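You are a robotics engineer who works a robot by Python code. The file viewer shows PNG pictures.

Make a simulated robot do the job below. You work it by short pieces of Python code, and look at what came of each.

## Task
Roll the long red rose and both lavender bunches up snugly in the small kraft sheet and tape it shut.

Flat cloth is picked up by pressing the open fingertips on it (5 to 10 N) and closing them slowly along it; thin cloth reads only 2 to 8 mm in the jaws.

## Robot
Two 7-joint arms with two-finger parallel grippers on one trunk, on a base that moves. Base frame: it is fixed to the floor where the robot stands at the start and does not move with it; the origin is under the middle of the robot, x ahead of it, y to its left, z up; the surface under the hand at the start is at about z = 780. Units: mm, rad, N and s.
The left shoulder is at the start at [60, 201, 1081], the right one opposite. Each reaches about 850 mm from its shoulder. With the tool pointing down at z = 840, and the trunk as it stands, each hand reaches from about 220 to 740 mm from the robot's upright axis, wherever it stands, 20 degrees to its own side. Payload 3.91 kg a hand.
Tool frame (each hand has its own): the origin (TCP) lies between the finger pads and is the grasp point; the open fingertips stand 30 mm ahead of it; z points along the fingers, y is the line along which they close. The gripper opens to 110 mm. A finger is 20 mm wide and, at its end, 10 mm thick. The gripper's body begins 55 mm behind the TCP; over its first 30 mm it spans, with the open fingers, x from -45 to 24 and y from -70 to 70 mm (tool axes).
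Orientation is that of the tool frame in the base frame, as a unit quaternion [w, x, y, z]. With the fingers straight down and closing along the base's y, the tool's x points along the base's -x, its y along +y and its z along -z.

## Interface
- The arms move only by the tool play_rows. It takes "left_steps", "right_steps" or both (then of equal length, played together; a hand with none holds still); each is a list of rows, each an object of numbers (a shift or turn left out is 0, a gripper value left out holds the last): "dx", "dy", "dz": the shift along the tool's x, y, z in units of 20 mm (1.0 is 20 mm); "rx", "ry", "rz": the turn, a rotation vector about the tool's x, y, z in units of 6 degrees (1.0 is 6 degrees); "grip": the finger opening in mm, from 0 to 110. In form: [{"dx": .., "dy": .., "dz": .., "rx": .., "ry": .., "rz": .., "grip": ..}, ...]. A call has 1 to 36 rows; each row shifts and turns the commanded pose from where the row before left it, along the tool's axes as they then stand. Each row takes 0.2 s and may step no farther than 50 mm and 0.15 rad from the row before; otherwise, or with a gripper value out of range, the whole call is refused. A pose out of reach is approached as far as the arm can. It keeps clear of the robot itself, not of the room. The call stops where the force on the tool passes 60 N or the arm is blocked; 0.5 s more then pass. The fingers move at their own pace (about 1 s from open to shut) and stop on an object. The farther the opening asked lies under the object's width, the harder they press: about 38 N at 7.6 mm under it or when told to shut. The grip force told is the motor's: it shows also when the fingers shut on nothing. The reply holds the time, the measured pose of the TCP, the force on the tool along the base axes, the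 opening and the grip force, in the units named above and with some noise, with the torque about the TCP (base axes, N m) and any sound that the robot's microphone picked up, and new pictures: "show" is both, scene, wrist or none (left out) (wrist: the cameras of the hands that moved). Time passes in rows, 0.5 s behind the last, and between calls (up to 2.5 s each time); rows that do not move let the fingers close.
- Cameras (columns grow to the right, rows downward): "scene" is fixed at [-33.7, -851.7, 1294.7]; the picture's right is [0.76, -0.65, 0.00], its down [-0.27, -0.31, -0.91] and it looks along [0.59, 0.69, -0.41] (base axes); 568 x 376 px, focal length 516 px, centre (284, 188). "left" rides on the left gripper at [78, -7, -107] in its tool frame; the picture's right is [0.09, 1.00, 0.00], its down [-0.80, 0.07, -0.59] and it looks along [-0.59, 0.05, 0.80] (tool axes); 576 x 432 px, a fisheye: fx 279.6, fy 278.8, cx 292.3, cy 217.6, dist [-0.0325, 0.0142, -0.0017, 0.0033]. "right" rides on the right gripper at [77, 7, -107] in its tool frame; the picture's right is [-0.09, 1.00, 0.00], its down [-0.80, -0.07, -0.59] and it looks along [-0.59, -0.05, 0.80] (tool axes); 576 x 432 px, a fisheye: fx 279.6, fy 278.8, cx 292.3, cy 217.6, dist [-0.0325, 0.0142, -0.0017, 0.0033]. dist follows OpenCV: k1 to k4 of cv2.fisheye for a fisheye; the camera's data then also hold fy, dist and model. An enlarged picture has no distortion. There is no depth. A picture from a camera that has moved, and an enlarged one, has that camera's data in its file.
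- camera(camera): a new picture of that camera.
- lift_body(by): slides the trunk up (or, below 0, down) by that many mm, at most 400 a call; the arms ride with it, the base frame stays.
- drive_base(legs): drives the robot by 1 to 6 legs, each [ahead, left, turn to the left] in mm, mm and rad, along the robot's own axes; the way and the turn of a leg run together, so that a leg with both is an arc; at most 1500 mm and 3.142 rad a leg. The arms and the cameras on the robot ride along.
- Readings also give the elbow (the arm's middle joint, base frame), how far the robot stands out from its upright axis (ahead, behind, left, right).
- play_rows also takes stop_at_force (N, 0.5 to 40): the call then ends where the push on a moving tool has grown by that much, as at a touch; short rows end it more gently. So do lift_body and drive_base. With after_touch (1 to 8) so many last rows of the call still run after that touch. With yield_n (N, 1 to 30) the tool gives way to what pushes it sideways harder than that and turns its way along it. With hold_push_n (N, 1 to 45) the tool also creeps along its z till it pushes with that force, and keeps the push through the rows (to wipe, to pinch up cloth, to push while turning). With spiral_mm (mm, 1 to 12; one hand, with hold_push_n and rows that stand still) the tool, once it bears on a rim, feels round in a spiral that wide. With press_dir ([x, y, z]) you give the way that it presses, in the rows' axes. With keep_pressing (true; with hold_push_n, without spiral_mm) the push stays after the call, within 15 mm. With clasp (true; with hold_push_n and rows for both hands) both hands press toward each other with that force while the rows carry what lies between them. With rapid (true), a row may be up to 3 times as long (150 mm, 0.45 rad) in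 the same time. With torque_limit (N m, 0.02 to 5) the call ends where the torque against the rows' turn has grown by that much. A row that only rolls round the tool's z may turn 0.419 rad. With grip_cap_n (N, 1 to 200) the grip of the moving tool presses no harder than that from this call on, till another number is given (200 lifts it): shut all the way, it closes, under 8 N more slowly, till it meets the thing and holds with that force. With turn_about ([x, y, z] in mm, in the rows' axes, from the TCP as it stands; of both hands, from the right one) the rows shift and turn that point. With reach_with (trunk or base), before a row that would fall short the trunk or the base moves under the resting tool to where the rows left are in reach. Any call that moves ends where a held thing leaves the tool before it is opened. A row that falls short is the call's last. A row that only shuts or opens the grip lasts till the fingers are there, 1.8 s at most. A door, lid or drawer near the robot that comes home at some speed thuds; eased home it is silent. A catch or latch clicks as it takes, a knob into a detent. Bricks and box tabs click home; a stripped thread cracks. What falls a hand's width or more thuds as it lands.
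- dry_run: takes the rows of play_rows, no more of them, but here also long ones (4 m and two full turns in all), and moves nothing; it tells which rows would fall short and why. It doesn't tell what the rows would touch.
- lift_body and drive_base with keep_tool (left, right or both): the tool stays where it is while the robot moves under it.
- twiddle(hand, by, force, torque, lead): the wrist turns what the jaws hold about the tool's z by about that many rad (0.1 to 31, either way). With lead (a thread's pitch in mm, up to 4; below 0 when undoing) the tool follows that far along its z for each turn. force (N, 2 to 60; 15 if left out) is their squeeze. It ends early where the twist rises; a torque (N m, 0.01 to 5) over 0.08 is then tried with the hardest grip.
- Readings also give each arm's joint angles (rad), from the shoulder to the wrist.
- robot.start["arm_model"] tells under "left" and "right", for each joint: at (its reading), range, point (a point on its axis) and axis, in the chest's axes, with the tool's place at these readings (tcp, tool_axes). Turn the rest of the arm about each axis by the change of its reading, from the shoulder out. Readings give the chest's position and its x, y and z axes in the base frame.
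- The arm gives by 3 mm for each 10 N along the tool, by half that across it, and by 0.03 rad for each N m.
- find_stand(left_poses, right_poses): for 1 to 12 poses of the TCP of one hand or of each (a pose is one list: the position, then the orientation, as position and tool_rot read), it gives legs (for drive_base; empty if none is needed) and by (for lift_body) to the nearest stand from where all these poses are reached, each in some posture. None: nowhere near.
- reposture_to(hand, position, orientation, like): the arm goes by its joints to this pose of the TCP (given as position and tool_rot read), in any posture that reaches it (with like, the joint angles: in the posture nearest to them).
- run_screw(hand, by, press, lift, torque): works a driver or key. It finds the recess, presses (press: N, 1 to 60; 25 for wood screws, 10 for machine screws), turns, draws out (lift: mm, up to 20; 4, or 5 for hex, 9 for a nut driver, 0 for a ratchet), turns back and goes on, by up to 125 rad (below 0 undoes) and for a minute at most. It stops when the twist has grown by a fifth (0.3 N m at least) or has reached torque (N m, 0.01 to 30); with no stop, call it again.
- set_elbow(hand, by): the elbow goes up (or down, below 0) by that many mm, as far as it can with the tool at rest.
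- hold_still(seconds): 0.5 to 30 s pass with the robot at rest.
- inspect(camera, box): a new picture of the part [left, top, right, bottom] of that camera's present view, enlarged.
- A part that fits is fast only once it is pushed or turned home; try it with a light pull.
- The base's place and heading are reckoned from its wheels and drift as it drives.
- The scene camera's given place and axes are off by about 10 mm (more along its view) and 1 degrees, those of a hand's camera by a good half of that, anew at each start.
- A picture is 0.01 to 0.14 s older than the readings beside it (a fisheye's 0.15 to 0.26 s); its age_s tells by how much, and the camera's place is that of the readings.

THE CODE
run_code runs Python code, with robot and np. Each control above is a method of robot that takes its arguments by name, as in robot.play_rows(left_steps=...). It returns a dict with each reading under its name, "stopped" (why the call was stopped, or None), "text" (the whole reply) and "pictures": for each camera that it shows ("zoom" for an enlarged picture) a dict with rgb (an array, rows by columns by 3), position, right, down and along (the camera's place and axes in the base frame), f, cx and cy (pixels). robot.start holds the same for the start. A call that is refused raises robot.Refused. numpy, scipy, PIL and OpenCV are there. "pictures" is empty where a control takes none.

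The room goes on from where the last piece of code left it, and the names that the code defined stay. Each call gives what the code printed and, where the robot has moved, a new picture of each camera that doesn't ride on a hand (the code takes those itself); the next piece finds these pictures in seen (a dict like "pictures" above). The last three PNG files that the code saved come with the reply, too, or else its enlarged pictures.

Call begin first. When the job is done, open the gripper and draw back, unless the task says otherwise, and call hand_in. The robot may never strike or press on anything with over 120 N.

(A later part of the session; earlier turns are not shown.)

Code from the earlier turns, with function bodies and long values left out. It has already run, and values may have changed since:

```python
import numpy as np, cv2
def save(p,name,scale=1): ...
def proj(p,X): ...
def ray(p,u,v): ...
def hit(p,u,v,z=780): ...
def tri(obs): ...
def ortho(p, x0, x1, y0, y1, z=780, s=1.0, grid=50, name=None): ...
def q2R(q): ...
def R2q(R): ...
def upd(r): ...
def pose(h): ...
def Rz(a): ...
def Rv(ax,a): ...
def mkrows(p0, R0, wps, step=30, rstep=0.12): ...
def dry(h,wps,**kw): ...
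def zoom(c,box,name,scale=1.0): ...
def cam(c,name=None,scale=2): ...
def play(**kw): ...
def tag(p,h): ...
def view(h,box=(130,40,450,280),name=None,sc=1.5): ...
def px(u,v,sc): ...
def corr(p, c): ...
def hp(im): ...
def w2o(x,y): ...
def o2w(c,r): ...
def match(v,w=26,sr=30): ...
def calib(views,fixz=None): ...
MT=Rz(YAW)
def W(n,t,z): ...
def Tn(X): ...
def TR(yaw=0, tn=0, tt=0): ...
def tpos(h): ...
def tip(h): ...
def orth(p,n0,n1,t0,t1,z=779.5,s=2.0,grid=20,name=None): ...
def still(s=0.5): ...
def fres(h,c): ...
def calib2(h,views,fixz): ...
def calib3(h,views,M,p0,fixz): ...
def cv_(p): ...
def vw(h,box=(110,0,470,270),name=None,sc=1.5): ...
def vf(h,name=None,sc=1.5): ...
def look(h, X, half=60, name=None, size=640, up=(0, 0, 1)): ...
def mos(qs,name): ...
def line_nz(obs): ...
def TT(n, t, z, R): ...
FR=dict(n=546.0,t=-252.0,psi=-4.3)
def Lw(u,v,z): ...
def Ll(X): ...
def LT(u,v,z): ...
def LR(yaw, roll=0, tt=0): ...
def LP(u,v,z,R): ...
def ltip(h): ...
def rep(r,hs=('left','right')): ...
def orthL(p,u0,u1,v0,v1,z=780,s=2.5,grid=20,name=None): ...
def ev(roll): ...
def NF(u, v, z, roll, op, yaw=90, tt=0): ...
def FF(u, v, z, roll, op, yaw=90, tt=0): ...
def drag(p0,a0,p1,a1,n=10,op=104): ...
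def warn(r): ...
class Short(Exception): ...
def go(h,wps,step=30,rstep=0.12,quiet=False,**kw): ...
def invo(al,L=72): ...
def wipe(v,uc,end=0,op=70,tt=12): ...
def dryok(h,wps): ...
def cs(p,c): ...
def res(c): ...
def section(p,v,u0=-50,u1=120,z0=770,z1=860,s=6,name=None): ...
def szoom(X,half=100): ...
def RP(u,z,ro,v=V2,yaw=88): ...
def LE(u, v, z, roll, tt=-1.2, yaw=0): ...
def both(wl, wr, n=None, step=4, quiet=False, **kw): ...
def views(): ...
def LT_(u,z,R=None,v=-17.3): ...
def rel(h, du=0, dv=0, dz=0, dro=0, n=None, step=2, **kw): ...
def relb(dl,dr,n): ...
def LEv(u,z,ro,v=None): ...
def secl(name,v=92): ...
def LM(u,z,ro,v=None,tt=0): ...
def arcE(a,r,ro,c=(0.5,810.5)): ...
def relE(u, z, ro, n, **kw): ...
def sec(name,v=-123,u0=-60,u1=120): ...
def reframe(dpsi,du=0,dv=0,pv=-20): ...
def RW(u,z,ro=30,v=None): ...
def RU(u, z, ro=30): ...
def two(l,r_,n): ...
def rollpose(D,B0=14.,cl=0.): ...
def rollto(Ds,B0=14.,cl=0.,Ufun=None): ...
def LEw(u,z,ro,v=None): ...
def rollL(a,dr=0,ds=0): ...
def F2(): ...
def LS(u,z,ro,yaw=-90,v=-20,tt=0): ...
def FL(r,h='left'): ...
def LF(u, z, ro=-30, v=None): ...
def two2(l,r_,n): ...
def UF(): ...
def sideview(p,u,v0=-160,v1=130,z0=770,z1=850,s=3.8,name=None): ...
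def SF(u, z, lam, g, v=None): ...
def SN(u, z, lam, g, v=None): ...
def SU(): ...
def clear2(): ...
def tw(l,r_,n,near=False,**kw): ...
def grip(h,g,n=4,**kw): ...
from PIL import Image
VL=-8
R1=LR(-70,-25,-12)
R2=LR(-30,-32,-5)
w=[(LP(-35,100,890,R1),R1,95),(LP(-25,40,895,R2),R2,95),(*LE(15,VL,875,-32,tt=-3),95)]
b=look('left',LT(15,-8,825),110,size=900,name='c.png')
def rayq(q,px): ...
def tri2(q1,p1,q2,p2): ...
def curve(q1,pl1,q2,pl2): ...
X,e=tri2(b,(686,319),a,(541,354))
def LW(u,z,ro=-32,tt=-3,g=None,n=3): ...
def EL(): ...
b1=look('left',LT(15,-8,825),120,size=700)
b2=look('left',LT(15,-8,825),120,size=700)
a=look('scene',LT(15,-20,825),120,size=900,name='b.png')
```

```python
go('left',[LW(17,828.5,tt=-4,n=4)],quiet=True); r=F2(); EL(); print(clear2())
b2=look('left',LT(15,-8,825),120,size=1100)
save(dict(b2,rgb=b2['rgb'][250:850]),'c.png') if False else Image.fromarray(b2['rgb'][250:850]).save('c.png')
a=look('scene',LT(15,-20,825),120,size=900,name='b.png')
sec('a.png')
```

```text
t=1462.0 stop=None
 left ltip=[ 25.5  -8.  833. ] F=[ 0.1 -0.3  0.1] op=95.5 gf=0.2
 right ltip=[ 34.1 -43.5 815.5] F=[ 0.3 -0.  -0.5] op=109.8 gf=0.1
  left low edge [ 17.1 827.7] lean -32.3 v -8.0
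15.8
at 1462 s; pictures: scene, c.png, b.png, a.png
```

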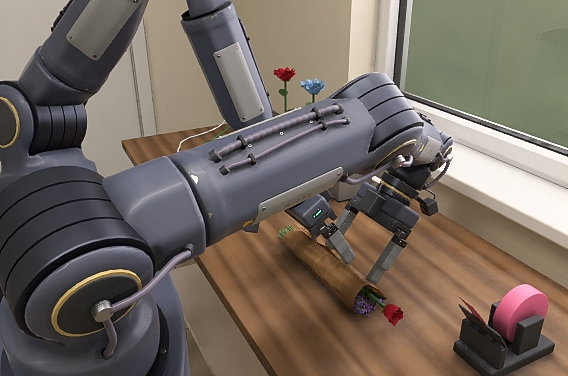

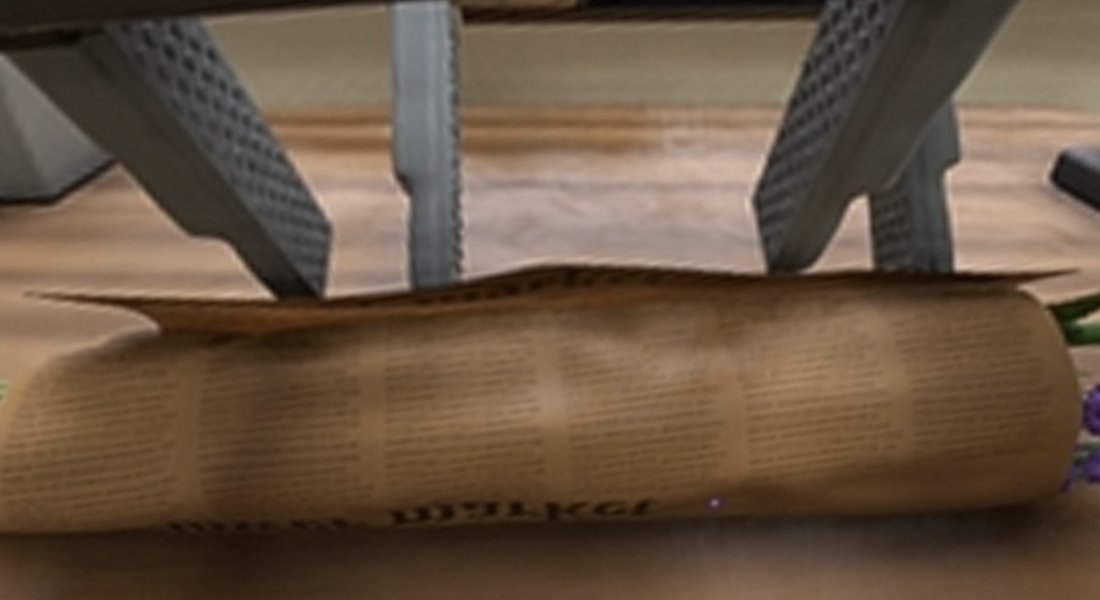

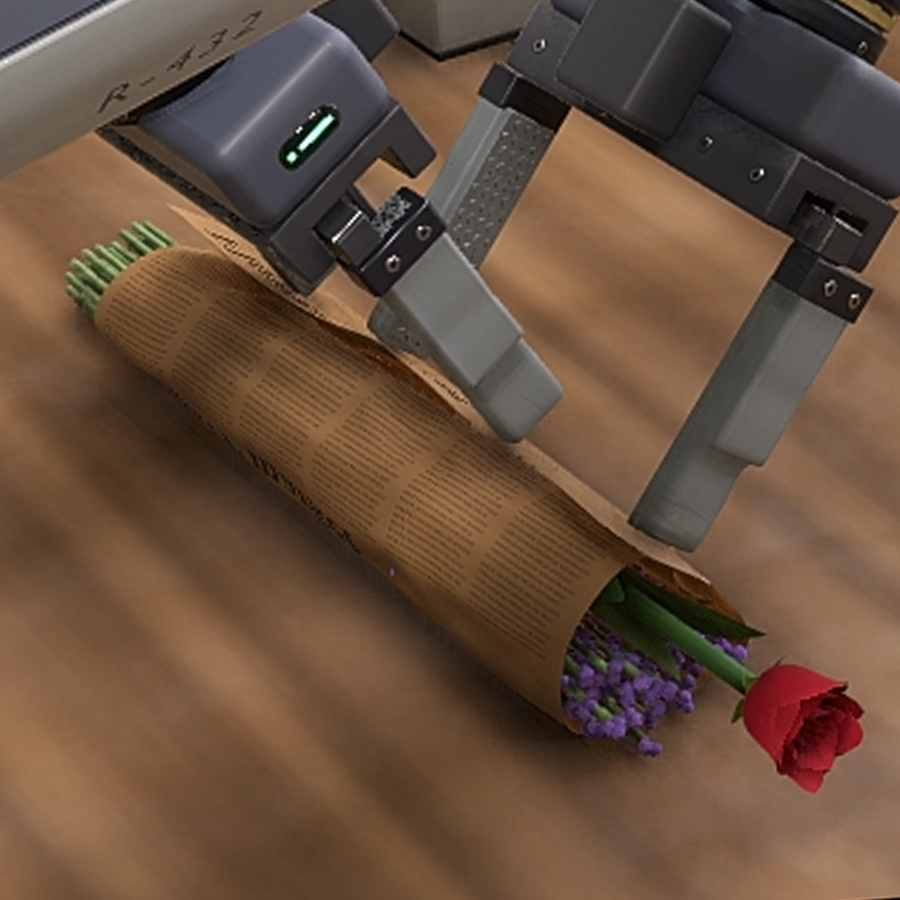

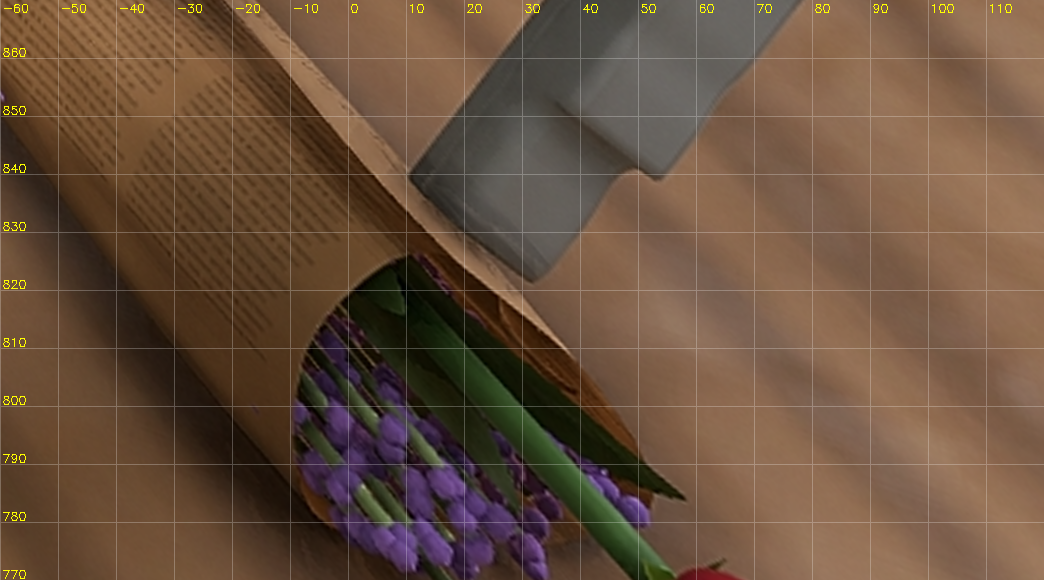

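```python
a=look('scene',LT(15,-60,828),40,size=800,name='a.png')
b=look('right',LT(15,-20,828),120,size=1000,name='b.png')
c=look('left',LT(15,-60,828),40,size=800,name='c.png')
print(Ll(a['position']),Ll(b['position']),Ll(c['position']))
```

```text
[-403.96714036 -620.89037406 1294.7       ] [182.54458206 -51.24132785 878.98416525] [-108.28922883   -1.86177447  900.0982081 ]
at 1462 s; pictures: a.png, b.png, c.png
```

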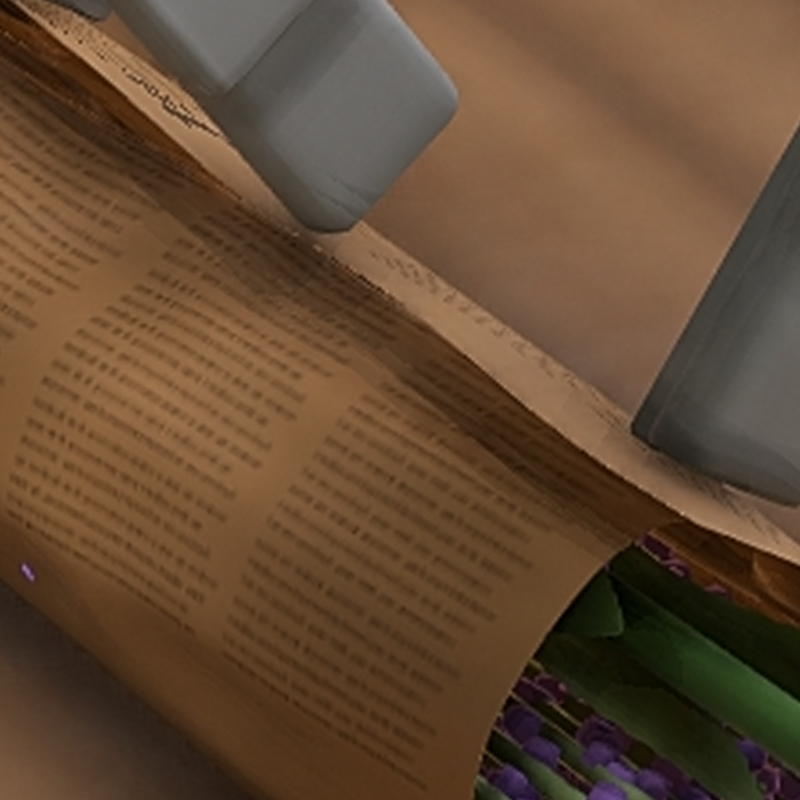

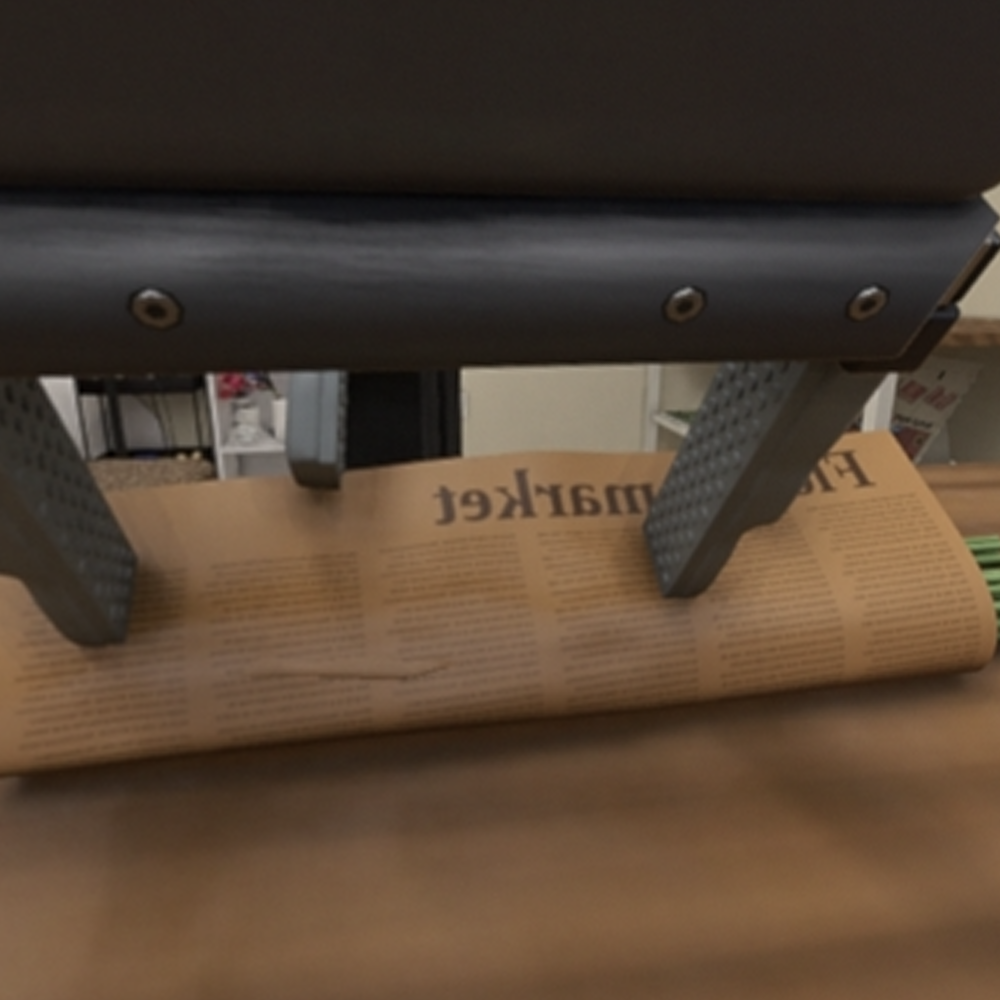

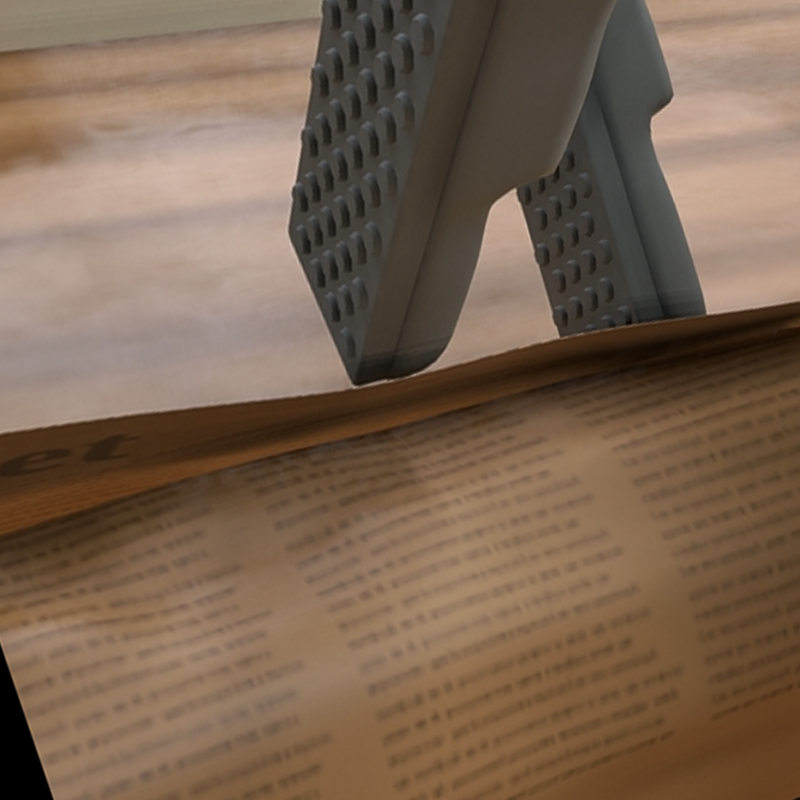

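```python
go('left',[LW(17.5,825,tt=-4,n=3)],quiet=True); r=F2(); EL(); print(FL(r))
b1=look('left',LT(15,-8,825),120,size=1000)
go('right',[(*RU(29,826,38),None,3)],quiet=True); r=F2(); EL(); print(FL(r))
b2=look('left',LT(15,-8,825),120,size=1000)
Image.fromarray(np.vstack([b1['rgb'][330:730],b2['rgb'][330:730]])).save('c.png')
a=look('scene',LT(15,-60,828),70,size=800,name='b.png')
sec('a.png')
```

```text
t=1463.5 stop=None
 left ltip=[ 25.9  -9.1 830.5] F=[ 0.1 -0.3 -0.2] op=95.5 gf=0.0
 right ltip=[ 34.1 -43.5 815.5] F=[ 0.2 -0.3 -0.2] op=109.8 gf=0.1
  left low edge [ 17.4 825.3] lean -31.6 v -9.1
[ 0.08064701 -0.30983231 -0.22      ]
t=1464.9 stop=None
 left ltip=[ 25.9  -9.1 830.6] F=[ 0.4 -0.1  0.1] op=95.5 gf=0.1
 right ltip=[ 36.3 -44.  820.1] F=[ 0.4 -0.  -0.2] op=109.8 gf=0.1
  left low edge [ 17.4 825.4] lean -31.7 v -9.1
[ 0.39225843 -0.14674238  0.07      ]
at 1465 s; pictures: scene, c.png, b.png, a.png
```

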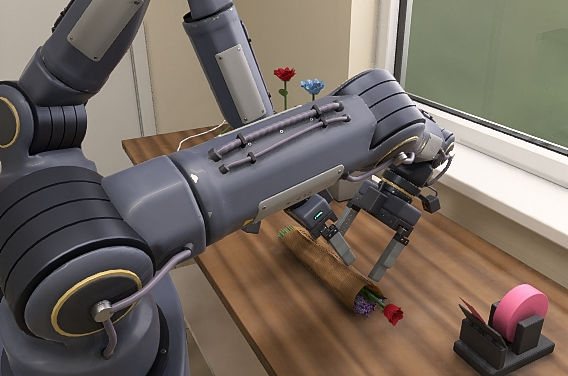

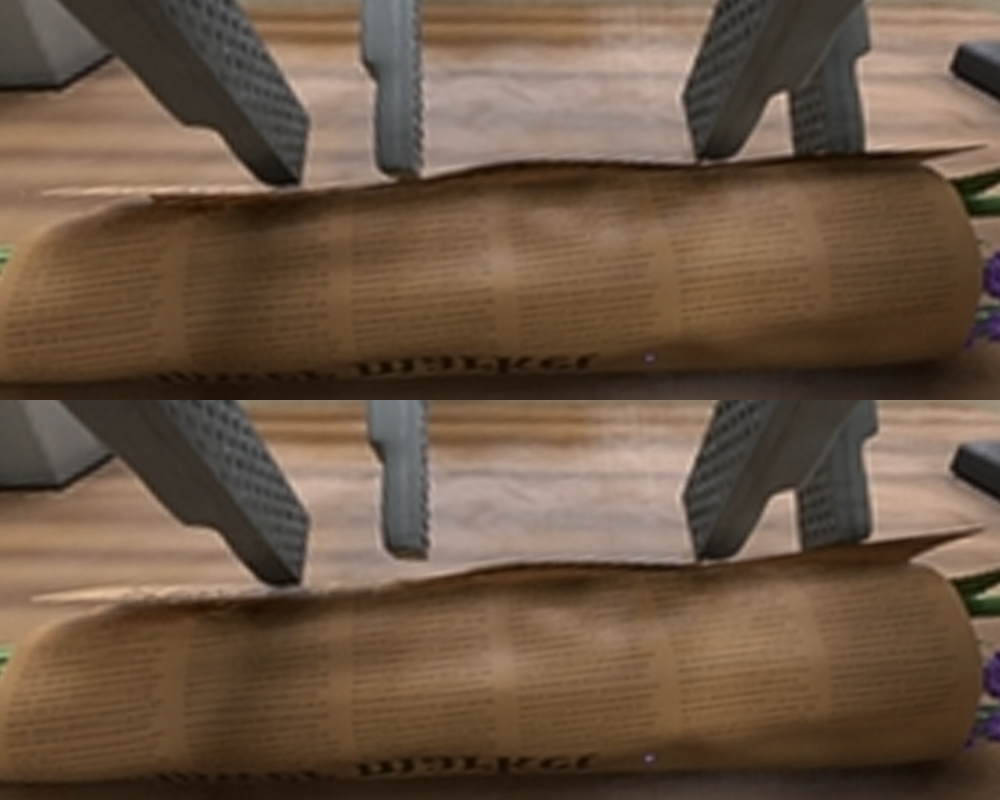

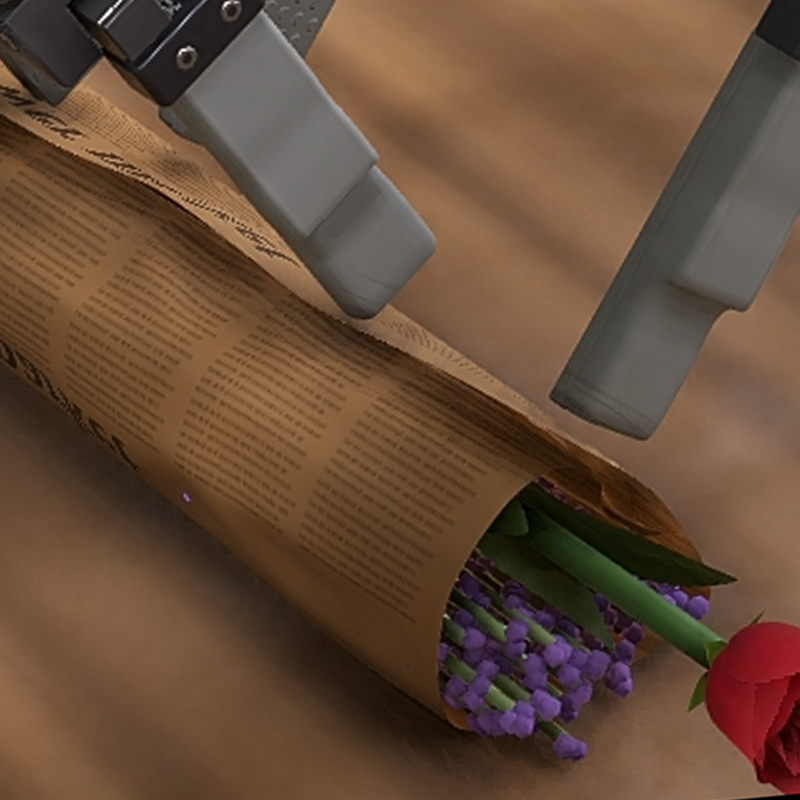

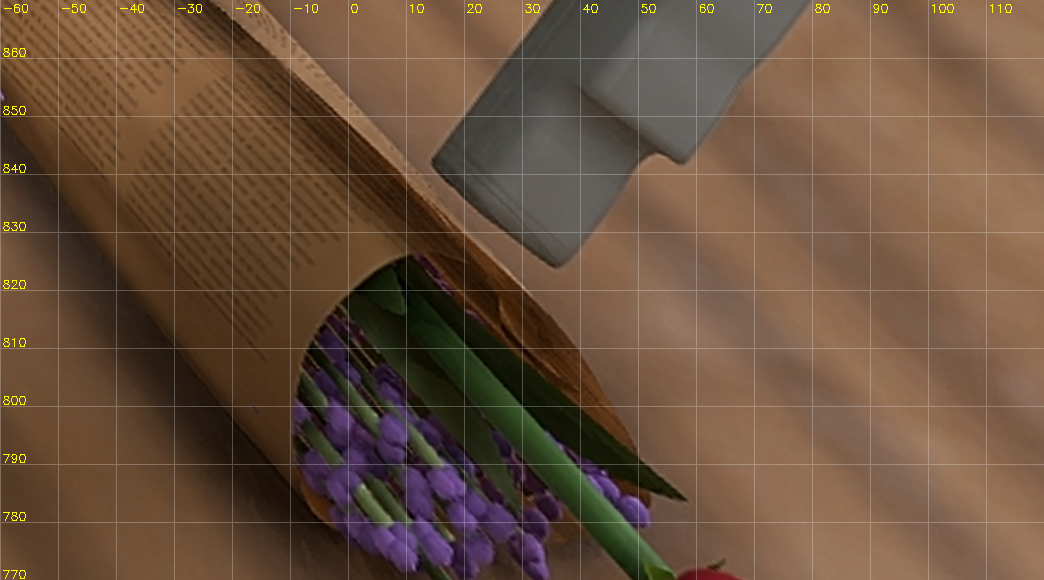

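```python
go('left',[LW(17,824,tt=-3.5,n=2)],quiet=True); r=F2(); EL()
p,R=pose('right')
go('right',[(p-R[:,2]*10,R,None,3),(p-R[:,2]*50,R,None,4)],quiet=True); r=F2(); EL(); print(clear2())
b=look('right',LT(15,-20,820),130,size=1000,name='c.png')
a=look('scene',LT(15,-20,825),130,size=900,name='b.png')
sec('a.png')
```

```text
t=1465.8 stop=None
 left ltip=[ 25.2  -8.2 829.5] F=[ 0.2 -0.2  0.1] op=95.5 gf=0.0
 right ltip=[ 36.2 -44.  820. ] F=[0.3 0.4 0.2] op=109.8 gf=0.0
  left low edge [ 16.7 824.2] lean -31.8 v -8.2
t=1468.2 stop=None
 left ltip=[ 25.2  -8.1 829.5] F=[-0.1 -0.4  0.1] op=95.5 gf=0.0
 right ltip=[ 66.2 -46.1 859.7] F=[0.3 0.1 0.3] op=109.8 gf=0.1
  left low edge [ 16.7 824.2] lean -31.8 v -8.1
50.1
at 1468 s; pictures: scene, c.png, b.png, a.png
```

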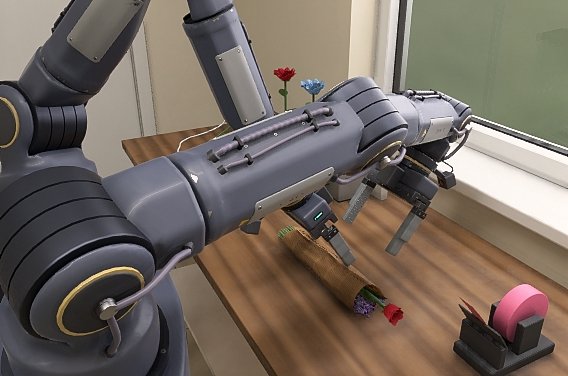

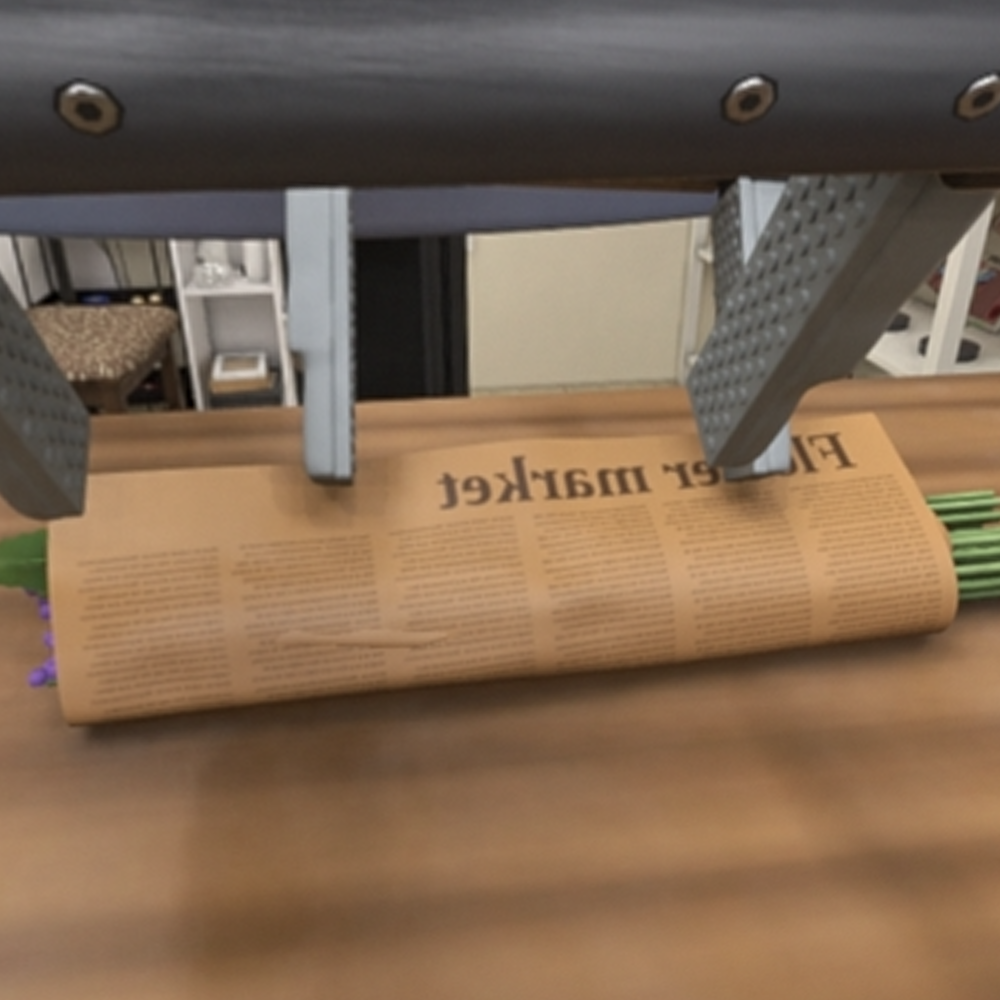

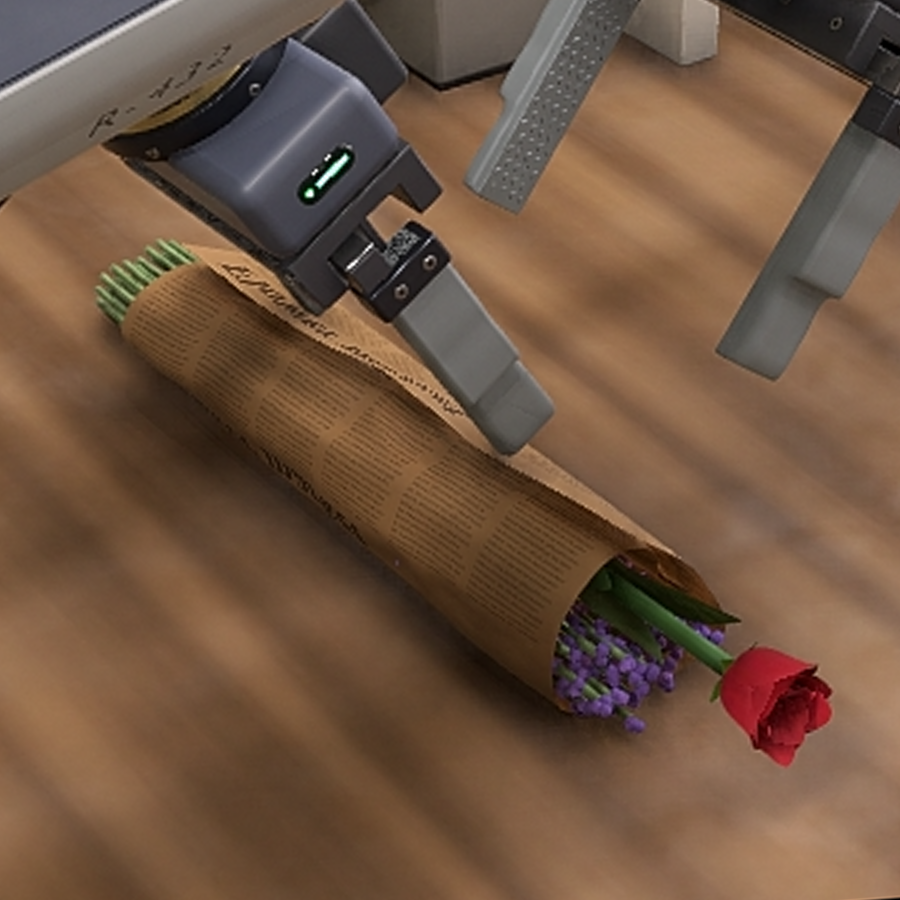

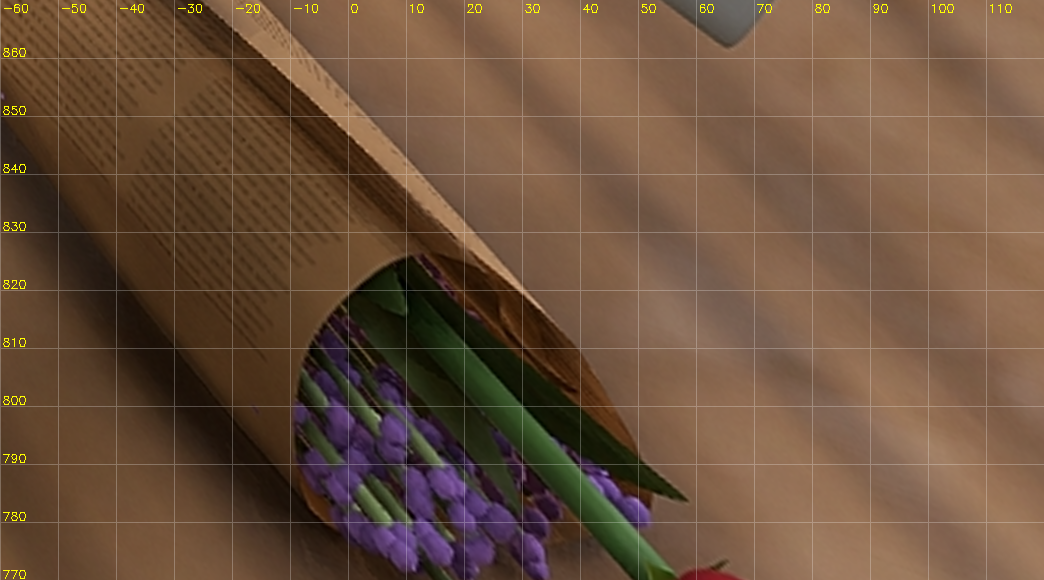

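```python
Ra=TR(170,-22); Rb=TR(130,-5); Rc=TR(60,5); Rd=TR(-15,10); Re=TR(-90,25)
w=[(TT(625,-330,930,Ra),Ra,40),(TT(590,-430,985,Rb),Rb,40),(TT(570,-480,1000,Rc),Rc,40),(TT(560,-493,1000,Rd),Rd,40),(TT(560,-493,985,Re),Re,40)]
print(len(mkrows(*pose('right'),w)))
print(dryok('right',w))
go('right',w[:2],quiet=True,grip_cap_n=200); r=F2(); EL(); print(r['right_joint angles'],r['trunk travel left (down, up)'])
print(dryok('right',w[2:]))
```

```text
45
True
t=1471.4 stop=None
 left ltip=[ 25.7  -8.3 830.9] F=[-0.3 -0.3  0.3] op=95.5 gf=0.1
 right ltip=[  17.8 -228.6  984.6] F=[-0.3  0.2 -0.4] op=40.0 gf=0.0
  left low edge [ 17.2 825.6] lean -31.8 v -8.3
[-0.04, 0.548, 0.161, 1.587, -0.438, 1.204, -1.873] [-524.0, 66.0]
True
at 1471 s; pictures: scene
```

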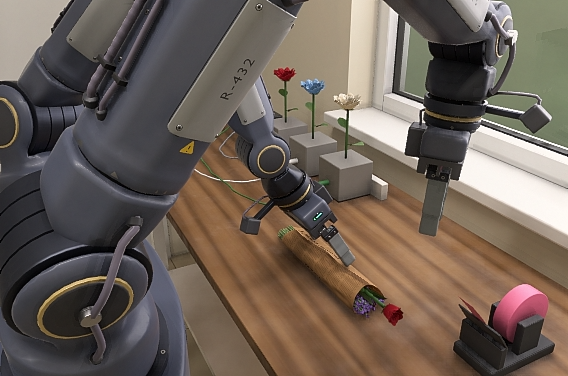

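```python
go('left',[LW(17,824,tt=-3.5,n=2)],quiet=True); EL()
go('right',w[2:],quiet=True); r=F2(); EL(); print(r['right_joint angles'])
a=look('right',(625,-493,875),80,size=900,name='a.png')
b=look('scene',(640,-493,860),90,size=900,name='b.png')
sec('c.png')
```

```text
left low edge [ 16.1 823.4] lean -32.5 v -8.4
t=1479.7 stop=None
 left ltip=[ 24.5  -8.5 828.6] F=[0.5 0.2 0. ] op=95.5 gf=0.1
 right ltip=[ -11.7 -290.4  984.8] F=[0.  0.3 0.1] op=40.0 gf=0.1
  left low edge [ 16.1 823.3] lean -32.5 v -8.5
[-0.569, 0.194, -0.623, 2.138, -0.483, 0.428, 1.876]
at 1480 s; pictures: scene, a.png, b.png, c.png
```

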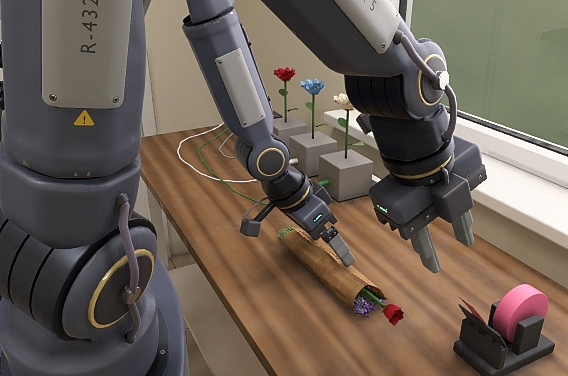

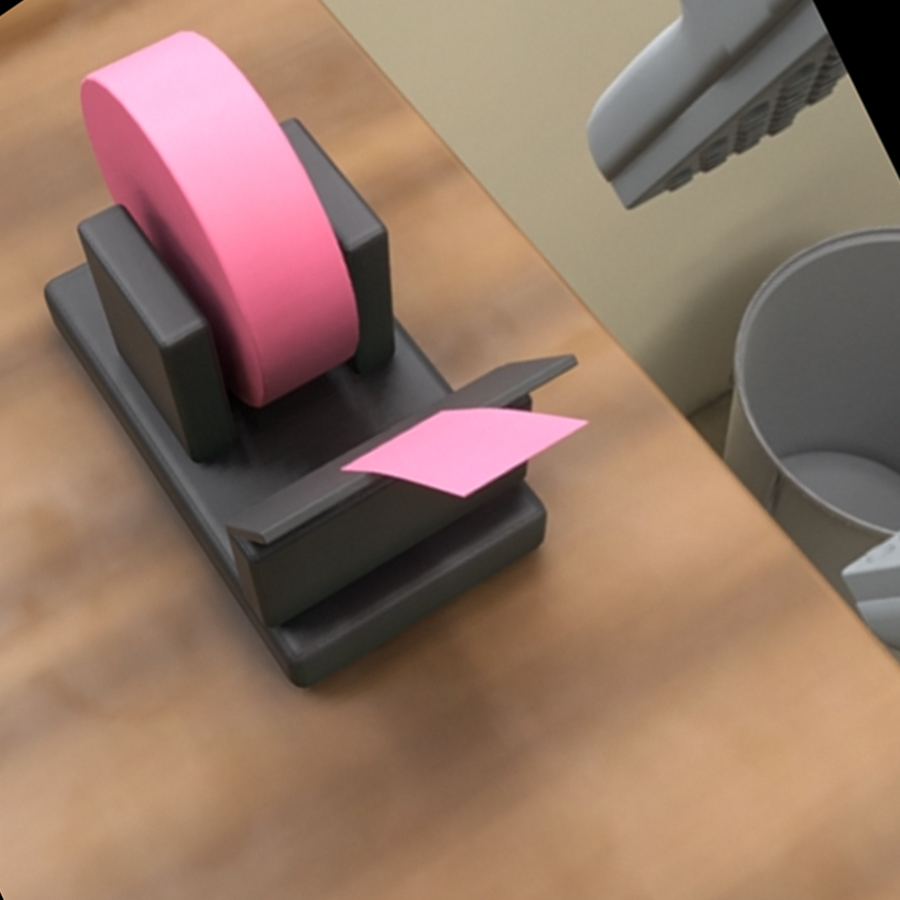

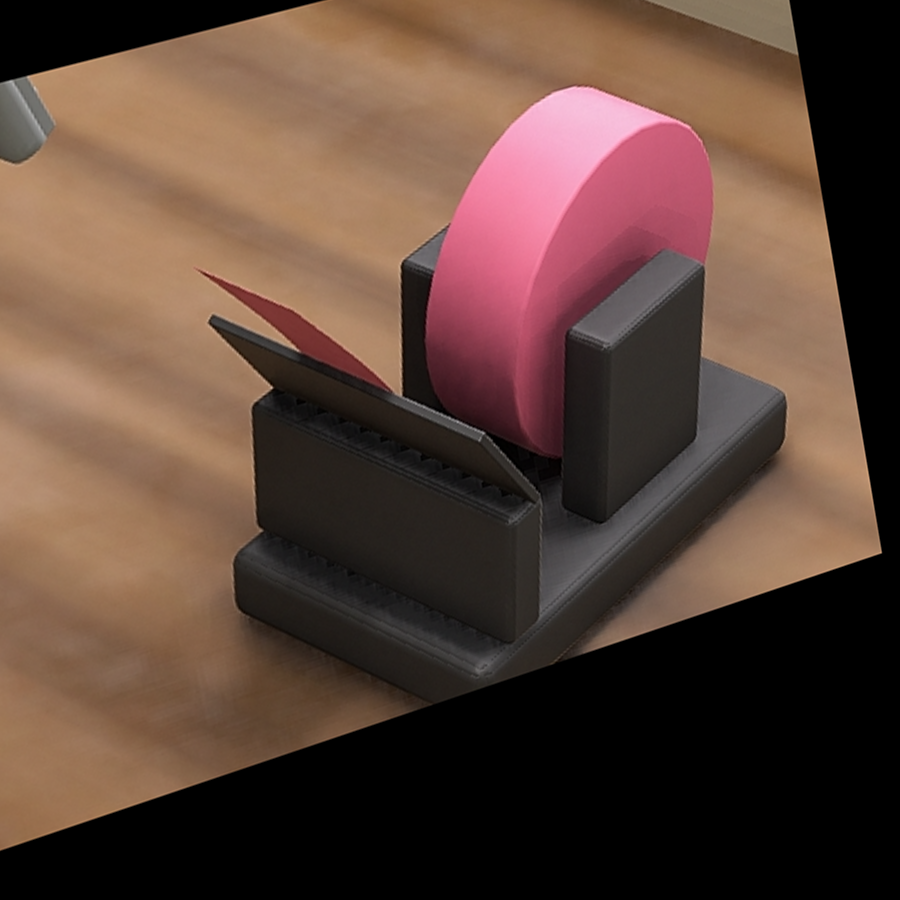

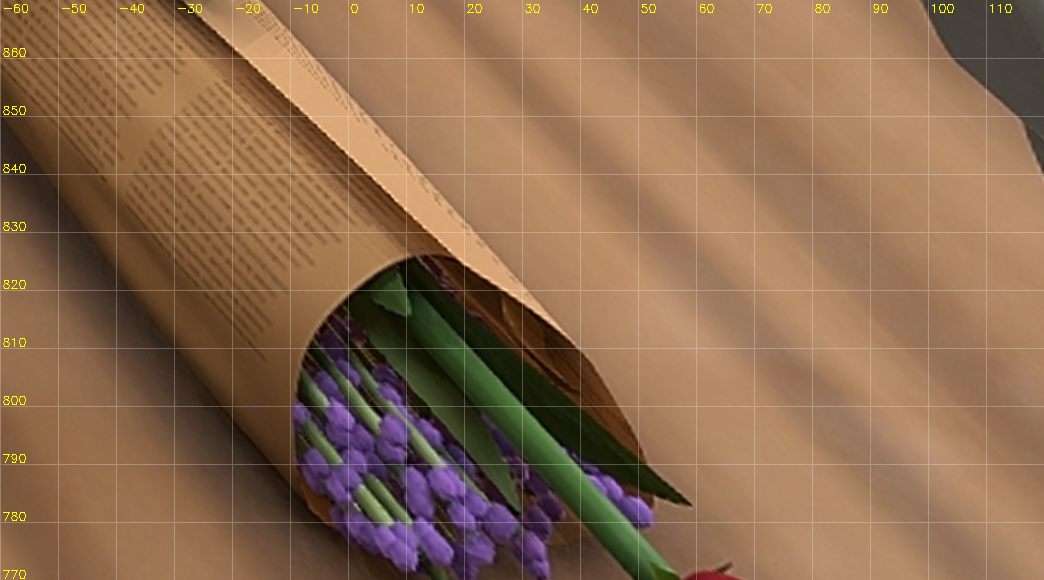

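```python
q1=a; qs=b
Rp=TR(-90,40); dz=MT.T@Rp[:,2]; print(dz)
tipS=np.array([603,-493,902.])
X=tipS-dz*35
go('right',[(TT(*X,Rp),Rp,30)],quiet=True); r=F2(); EL(); print(tip('right'))
q2=look('right',(620,-493,880),60,size=900,name='a.png')
f=cv_(tag(cam('right'),'right')); Image.fromarray(f['rgb']).save('b.png')
```

```text
[ 0.64278761  0.         -0.76604444]
t=1481.5 stop=None
 left ltip=[ 24.5  -8.3 828.6] F=[0.  0.3 0. ] op=95.5 gf=0.1
 right ltip=[   7.  -289.5  928.5] F=[0.2 0.1 0. ] op=29.8 gf=0.1
  left low edge [ 16.  823.3] lean -32.5 v -8.3
[ 579.8431725  -491.56745528  928.49663715]
at 1482 s; pictures: scene, a.png, b.png
```

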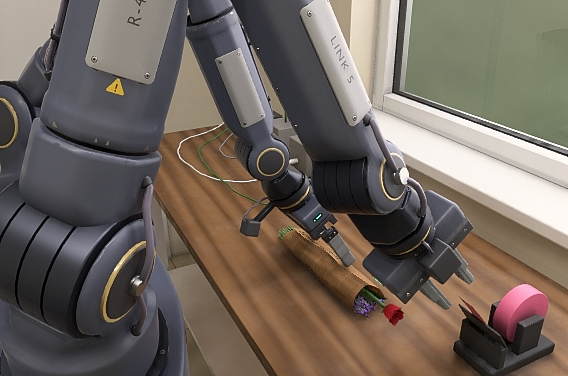

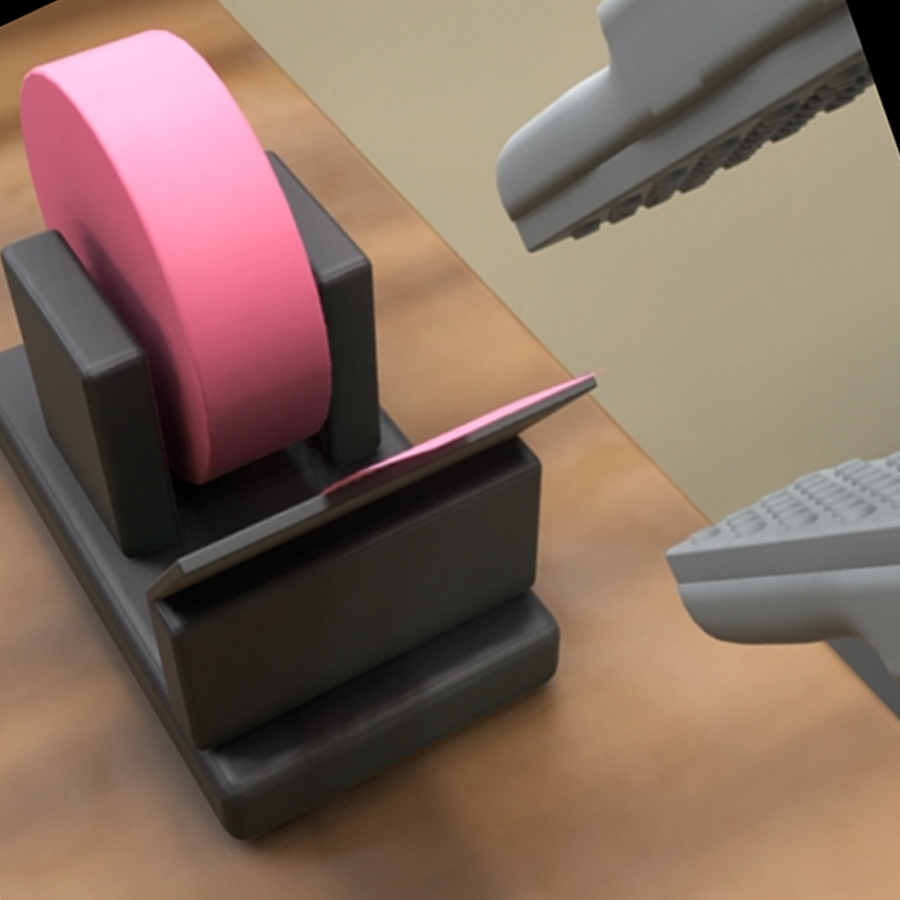

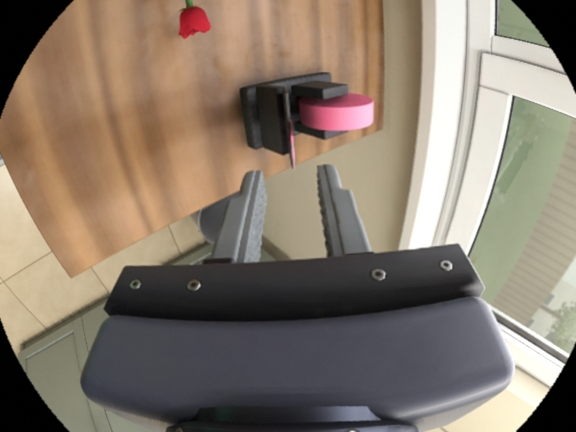

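```python
for nm,p1,p2 in [('tip right',(588,422),(603,371)),('tip left',(465,496),(468,437)),('base left',(343,467),(325,492)),('plate L',(263,541),(186,567)),('plate R',(576,360),(596,382))]:
    X,e=tri2(q1,p1,q2,p2); print(nm,Tn(X).round(1),round(e,1))
for nm,p1,p2 in [('tip left',(465,496),(195,268)),('tip right',(588,422),(300,314)),('plate L',(263,541),(211,318)),('plate R',(576,360),(484,436))]:
    X,e=tri2(q1,p1,qs,p2); print('scene',nm,Tn(X).round(1),round(e,1))
```

```text
tip right [ 604.4 -505.5  901.4] 0.6
tip left [ 601.6 -482.   905.4] 3.3
base left [ 640.3 -481.5  858.2] 4.2
plate L [ 633.5 -458.4  863.6] 0.3
plate R [ 634.6 -529.   861. ] 0.2
scene tip left [ 591.6 -473.3  924.3] 5.1
scene tip right [ 593.2 -495.8  922.1] 3.9
scene plate L [ 618.7 -452.7  889. ] 4.6
scene plate R [ 620.5 -516.7  886.9] 2.8
at 1482 s; pictures: none, as the robot has not moved
```

```python
tipS=np.array([603,-493.7,902.5])
X=tipS+dz*20
go('right',[(TT(*(tipS-dz*5),Rp),Rp,20,4),(TT(*X,Rp),Rp,20,5)],quiet=True); r=F2(); print(tip('right'))
q3=look('right',(620,-493,880),50,size=700)
grip('right',0,8); r=F2(); EL(); print(tip('right'))
q4=look('right',(620,-493,880),50,size=700)
Image.fromarray(np.hstack([q3['rgb'],q4['rgb']])).save('a.png')
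b=look('scene',(625,-493,875),60,size=800,name='b.png')
```

```text
t=1484.3 stop=None
 left ltip=[ 24.5  -8.3 828.6] F=[ 0.1 -0.   0. ] op=95.5 gf=0.0
 right ltip=[  44.5 -294.9  886.7] F=[-0.2 -0.   0.1] op=19.9 gf=0.1
[ 617.49306482 -496.02875939  886.70559083]
t=1487.0 stop=None
 left ltip=[ 24.5  -8.3 828.6] F=[ 0.3 -0.2  0.3] op=95.5 gf=0.1
 right ltip=[  44.5 -295.   886.8] F=[0.4 0.1 0.1] op=1.6 gf=37.6
  left low edge [ 16.  823.3] lean -32.5 v -8.3
[ 617.51776472 -496.12566096  886.80559083]
at 1487 s; pictures: scene, a.png, b.png
```

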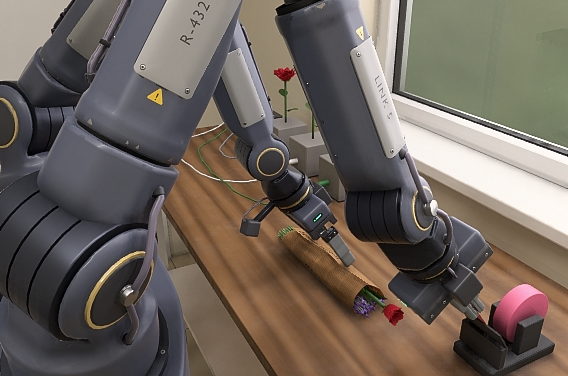

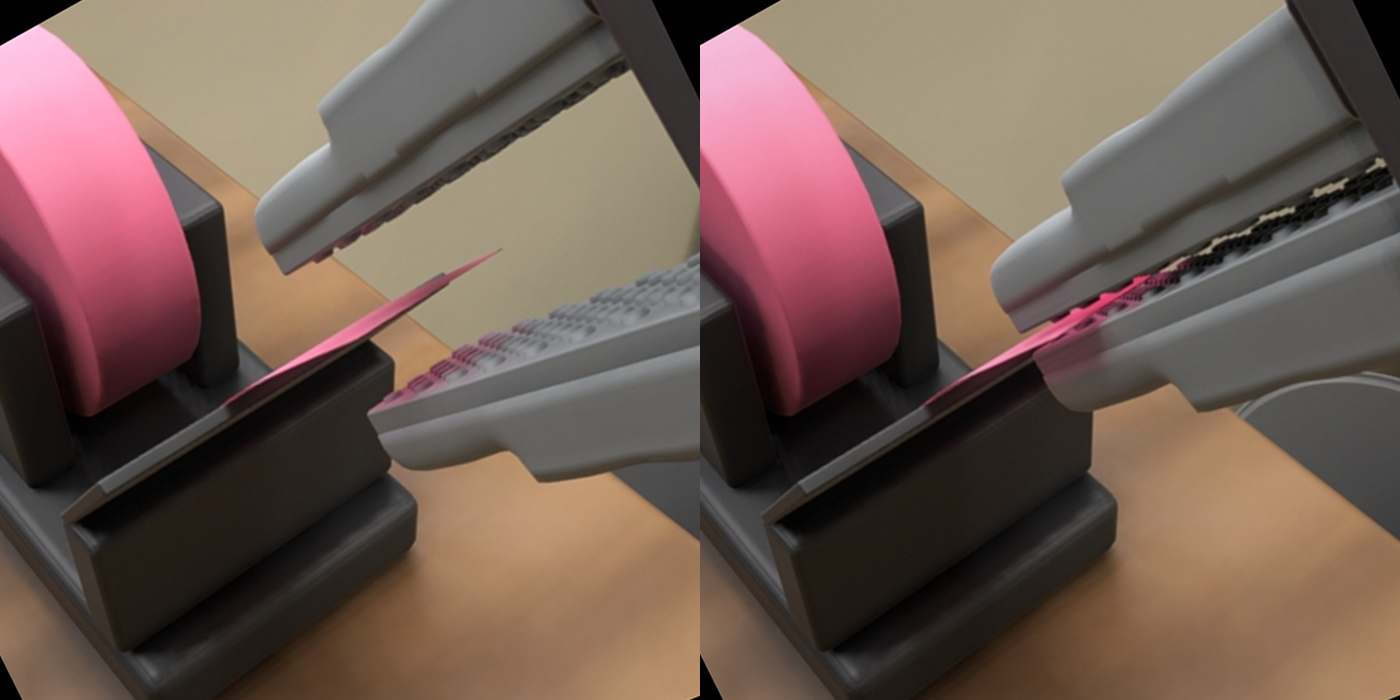

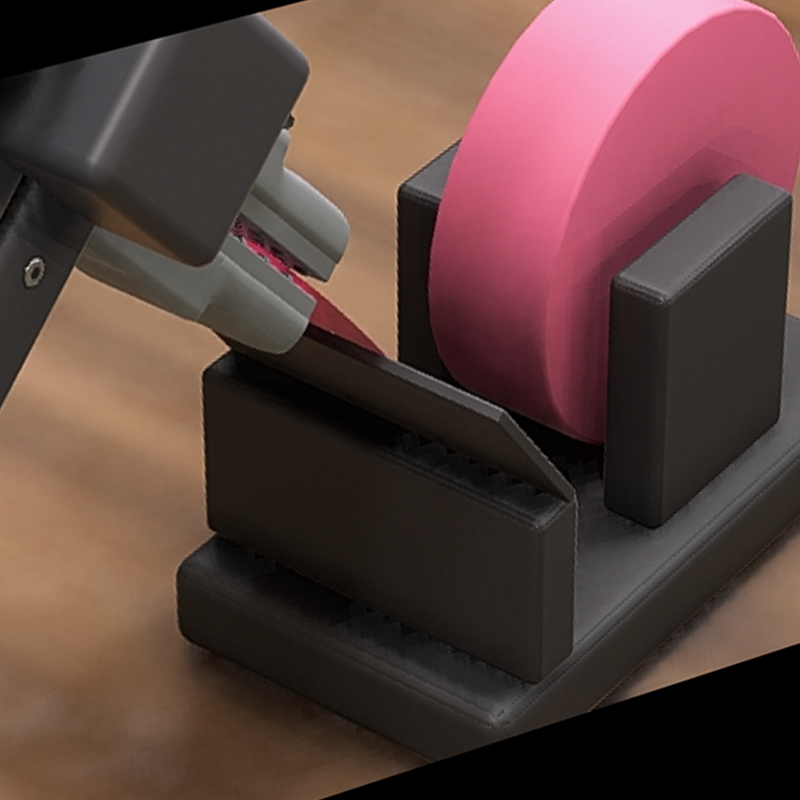

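```python
nrm=np.array([-dz[2],0,dz[0]]); print(nrm)
X0=tip('right').copy()
for k,(a_,b_) in enumerate([(2,1),(4,2.5),(7,5)]):
    X=X0-dz*a_+nrm*b_
    r=go('right',[(TT(*X,Rp),Rp,0,2)],quiet=True,stop_at_force=6); print(r['stopped']); r=F2()
    if np.linalg.norm(r['right_mean force'])>4: break
q4=look('right',(620,-493,880),50,size=700,name='a.png')
b=look('scene',(625,-493,875),60,size=800,name='b.png')
```

```text
[0.76604444 0.         0.64278761]
None
t=1488.2 stop=None
 left ltip=[ 24.7  -8.3 828.6] F=[ 0.2 -0.5  0.2] op=95.5 gf=0.2
 right ltip=[  45.1 -294.9  887.2] F=[ 2.1 -0.1 -3. ] op=1.6 gf=37.6
stopped in row 2 (right hand): the force on the tool changed by as much as was asked; the commanded pose now lies on the row's line, as far along as the tool got
t=1489.7 stop=None
 left ltip=[ 24.5  -8.4 828.6] F=[0.2 0.2 0.2] op=95.5 gf=0.0
 right ltip=[  43.4 -294.4  887.5] F=[ 0.7 -0.1 -1.2] op=1.6 gf=38.1
stopped in row 2 (right hand): the force on the tool changed by as much as was asked; the commanded pose now lies on the row's line, as far along as the tool got
t=1491.2 stop=None
 left ltip=[ 24.5  -8.4 828.6] F=[-0.  -0.1  0.6] op=95.5 gf=0.1
 right ltip=[  43.5 -294.1  887.3] F=[ 0.4 -0.7 -0.2] op=1.6 gf=38.0
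at 1492 s; pictures: scene, a.png, b.png
```

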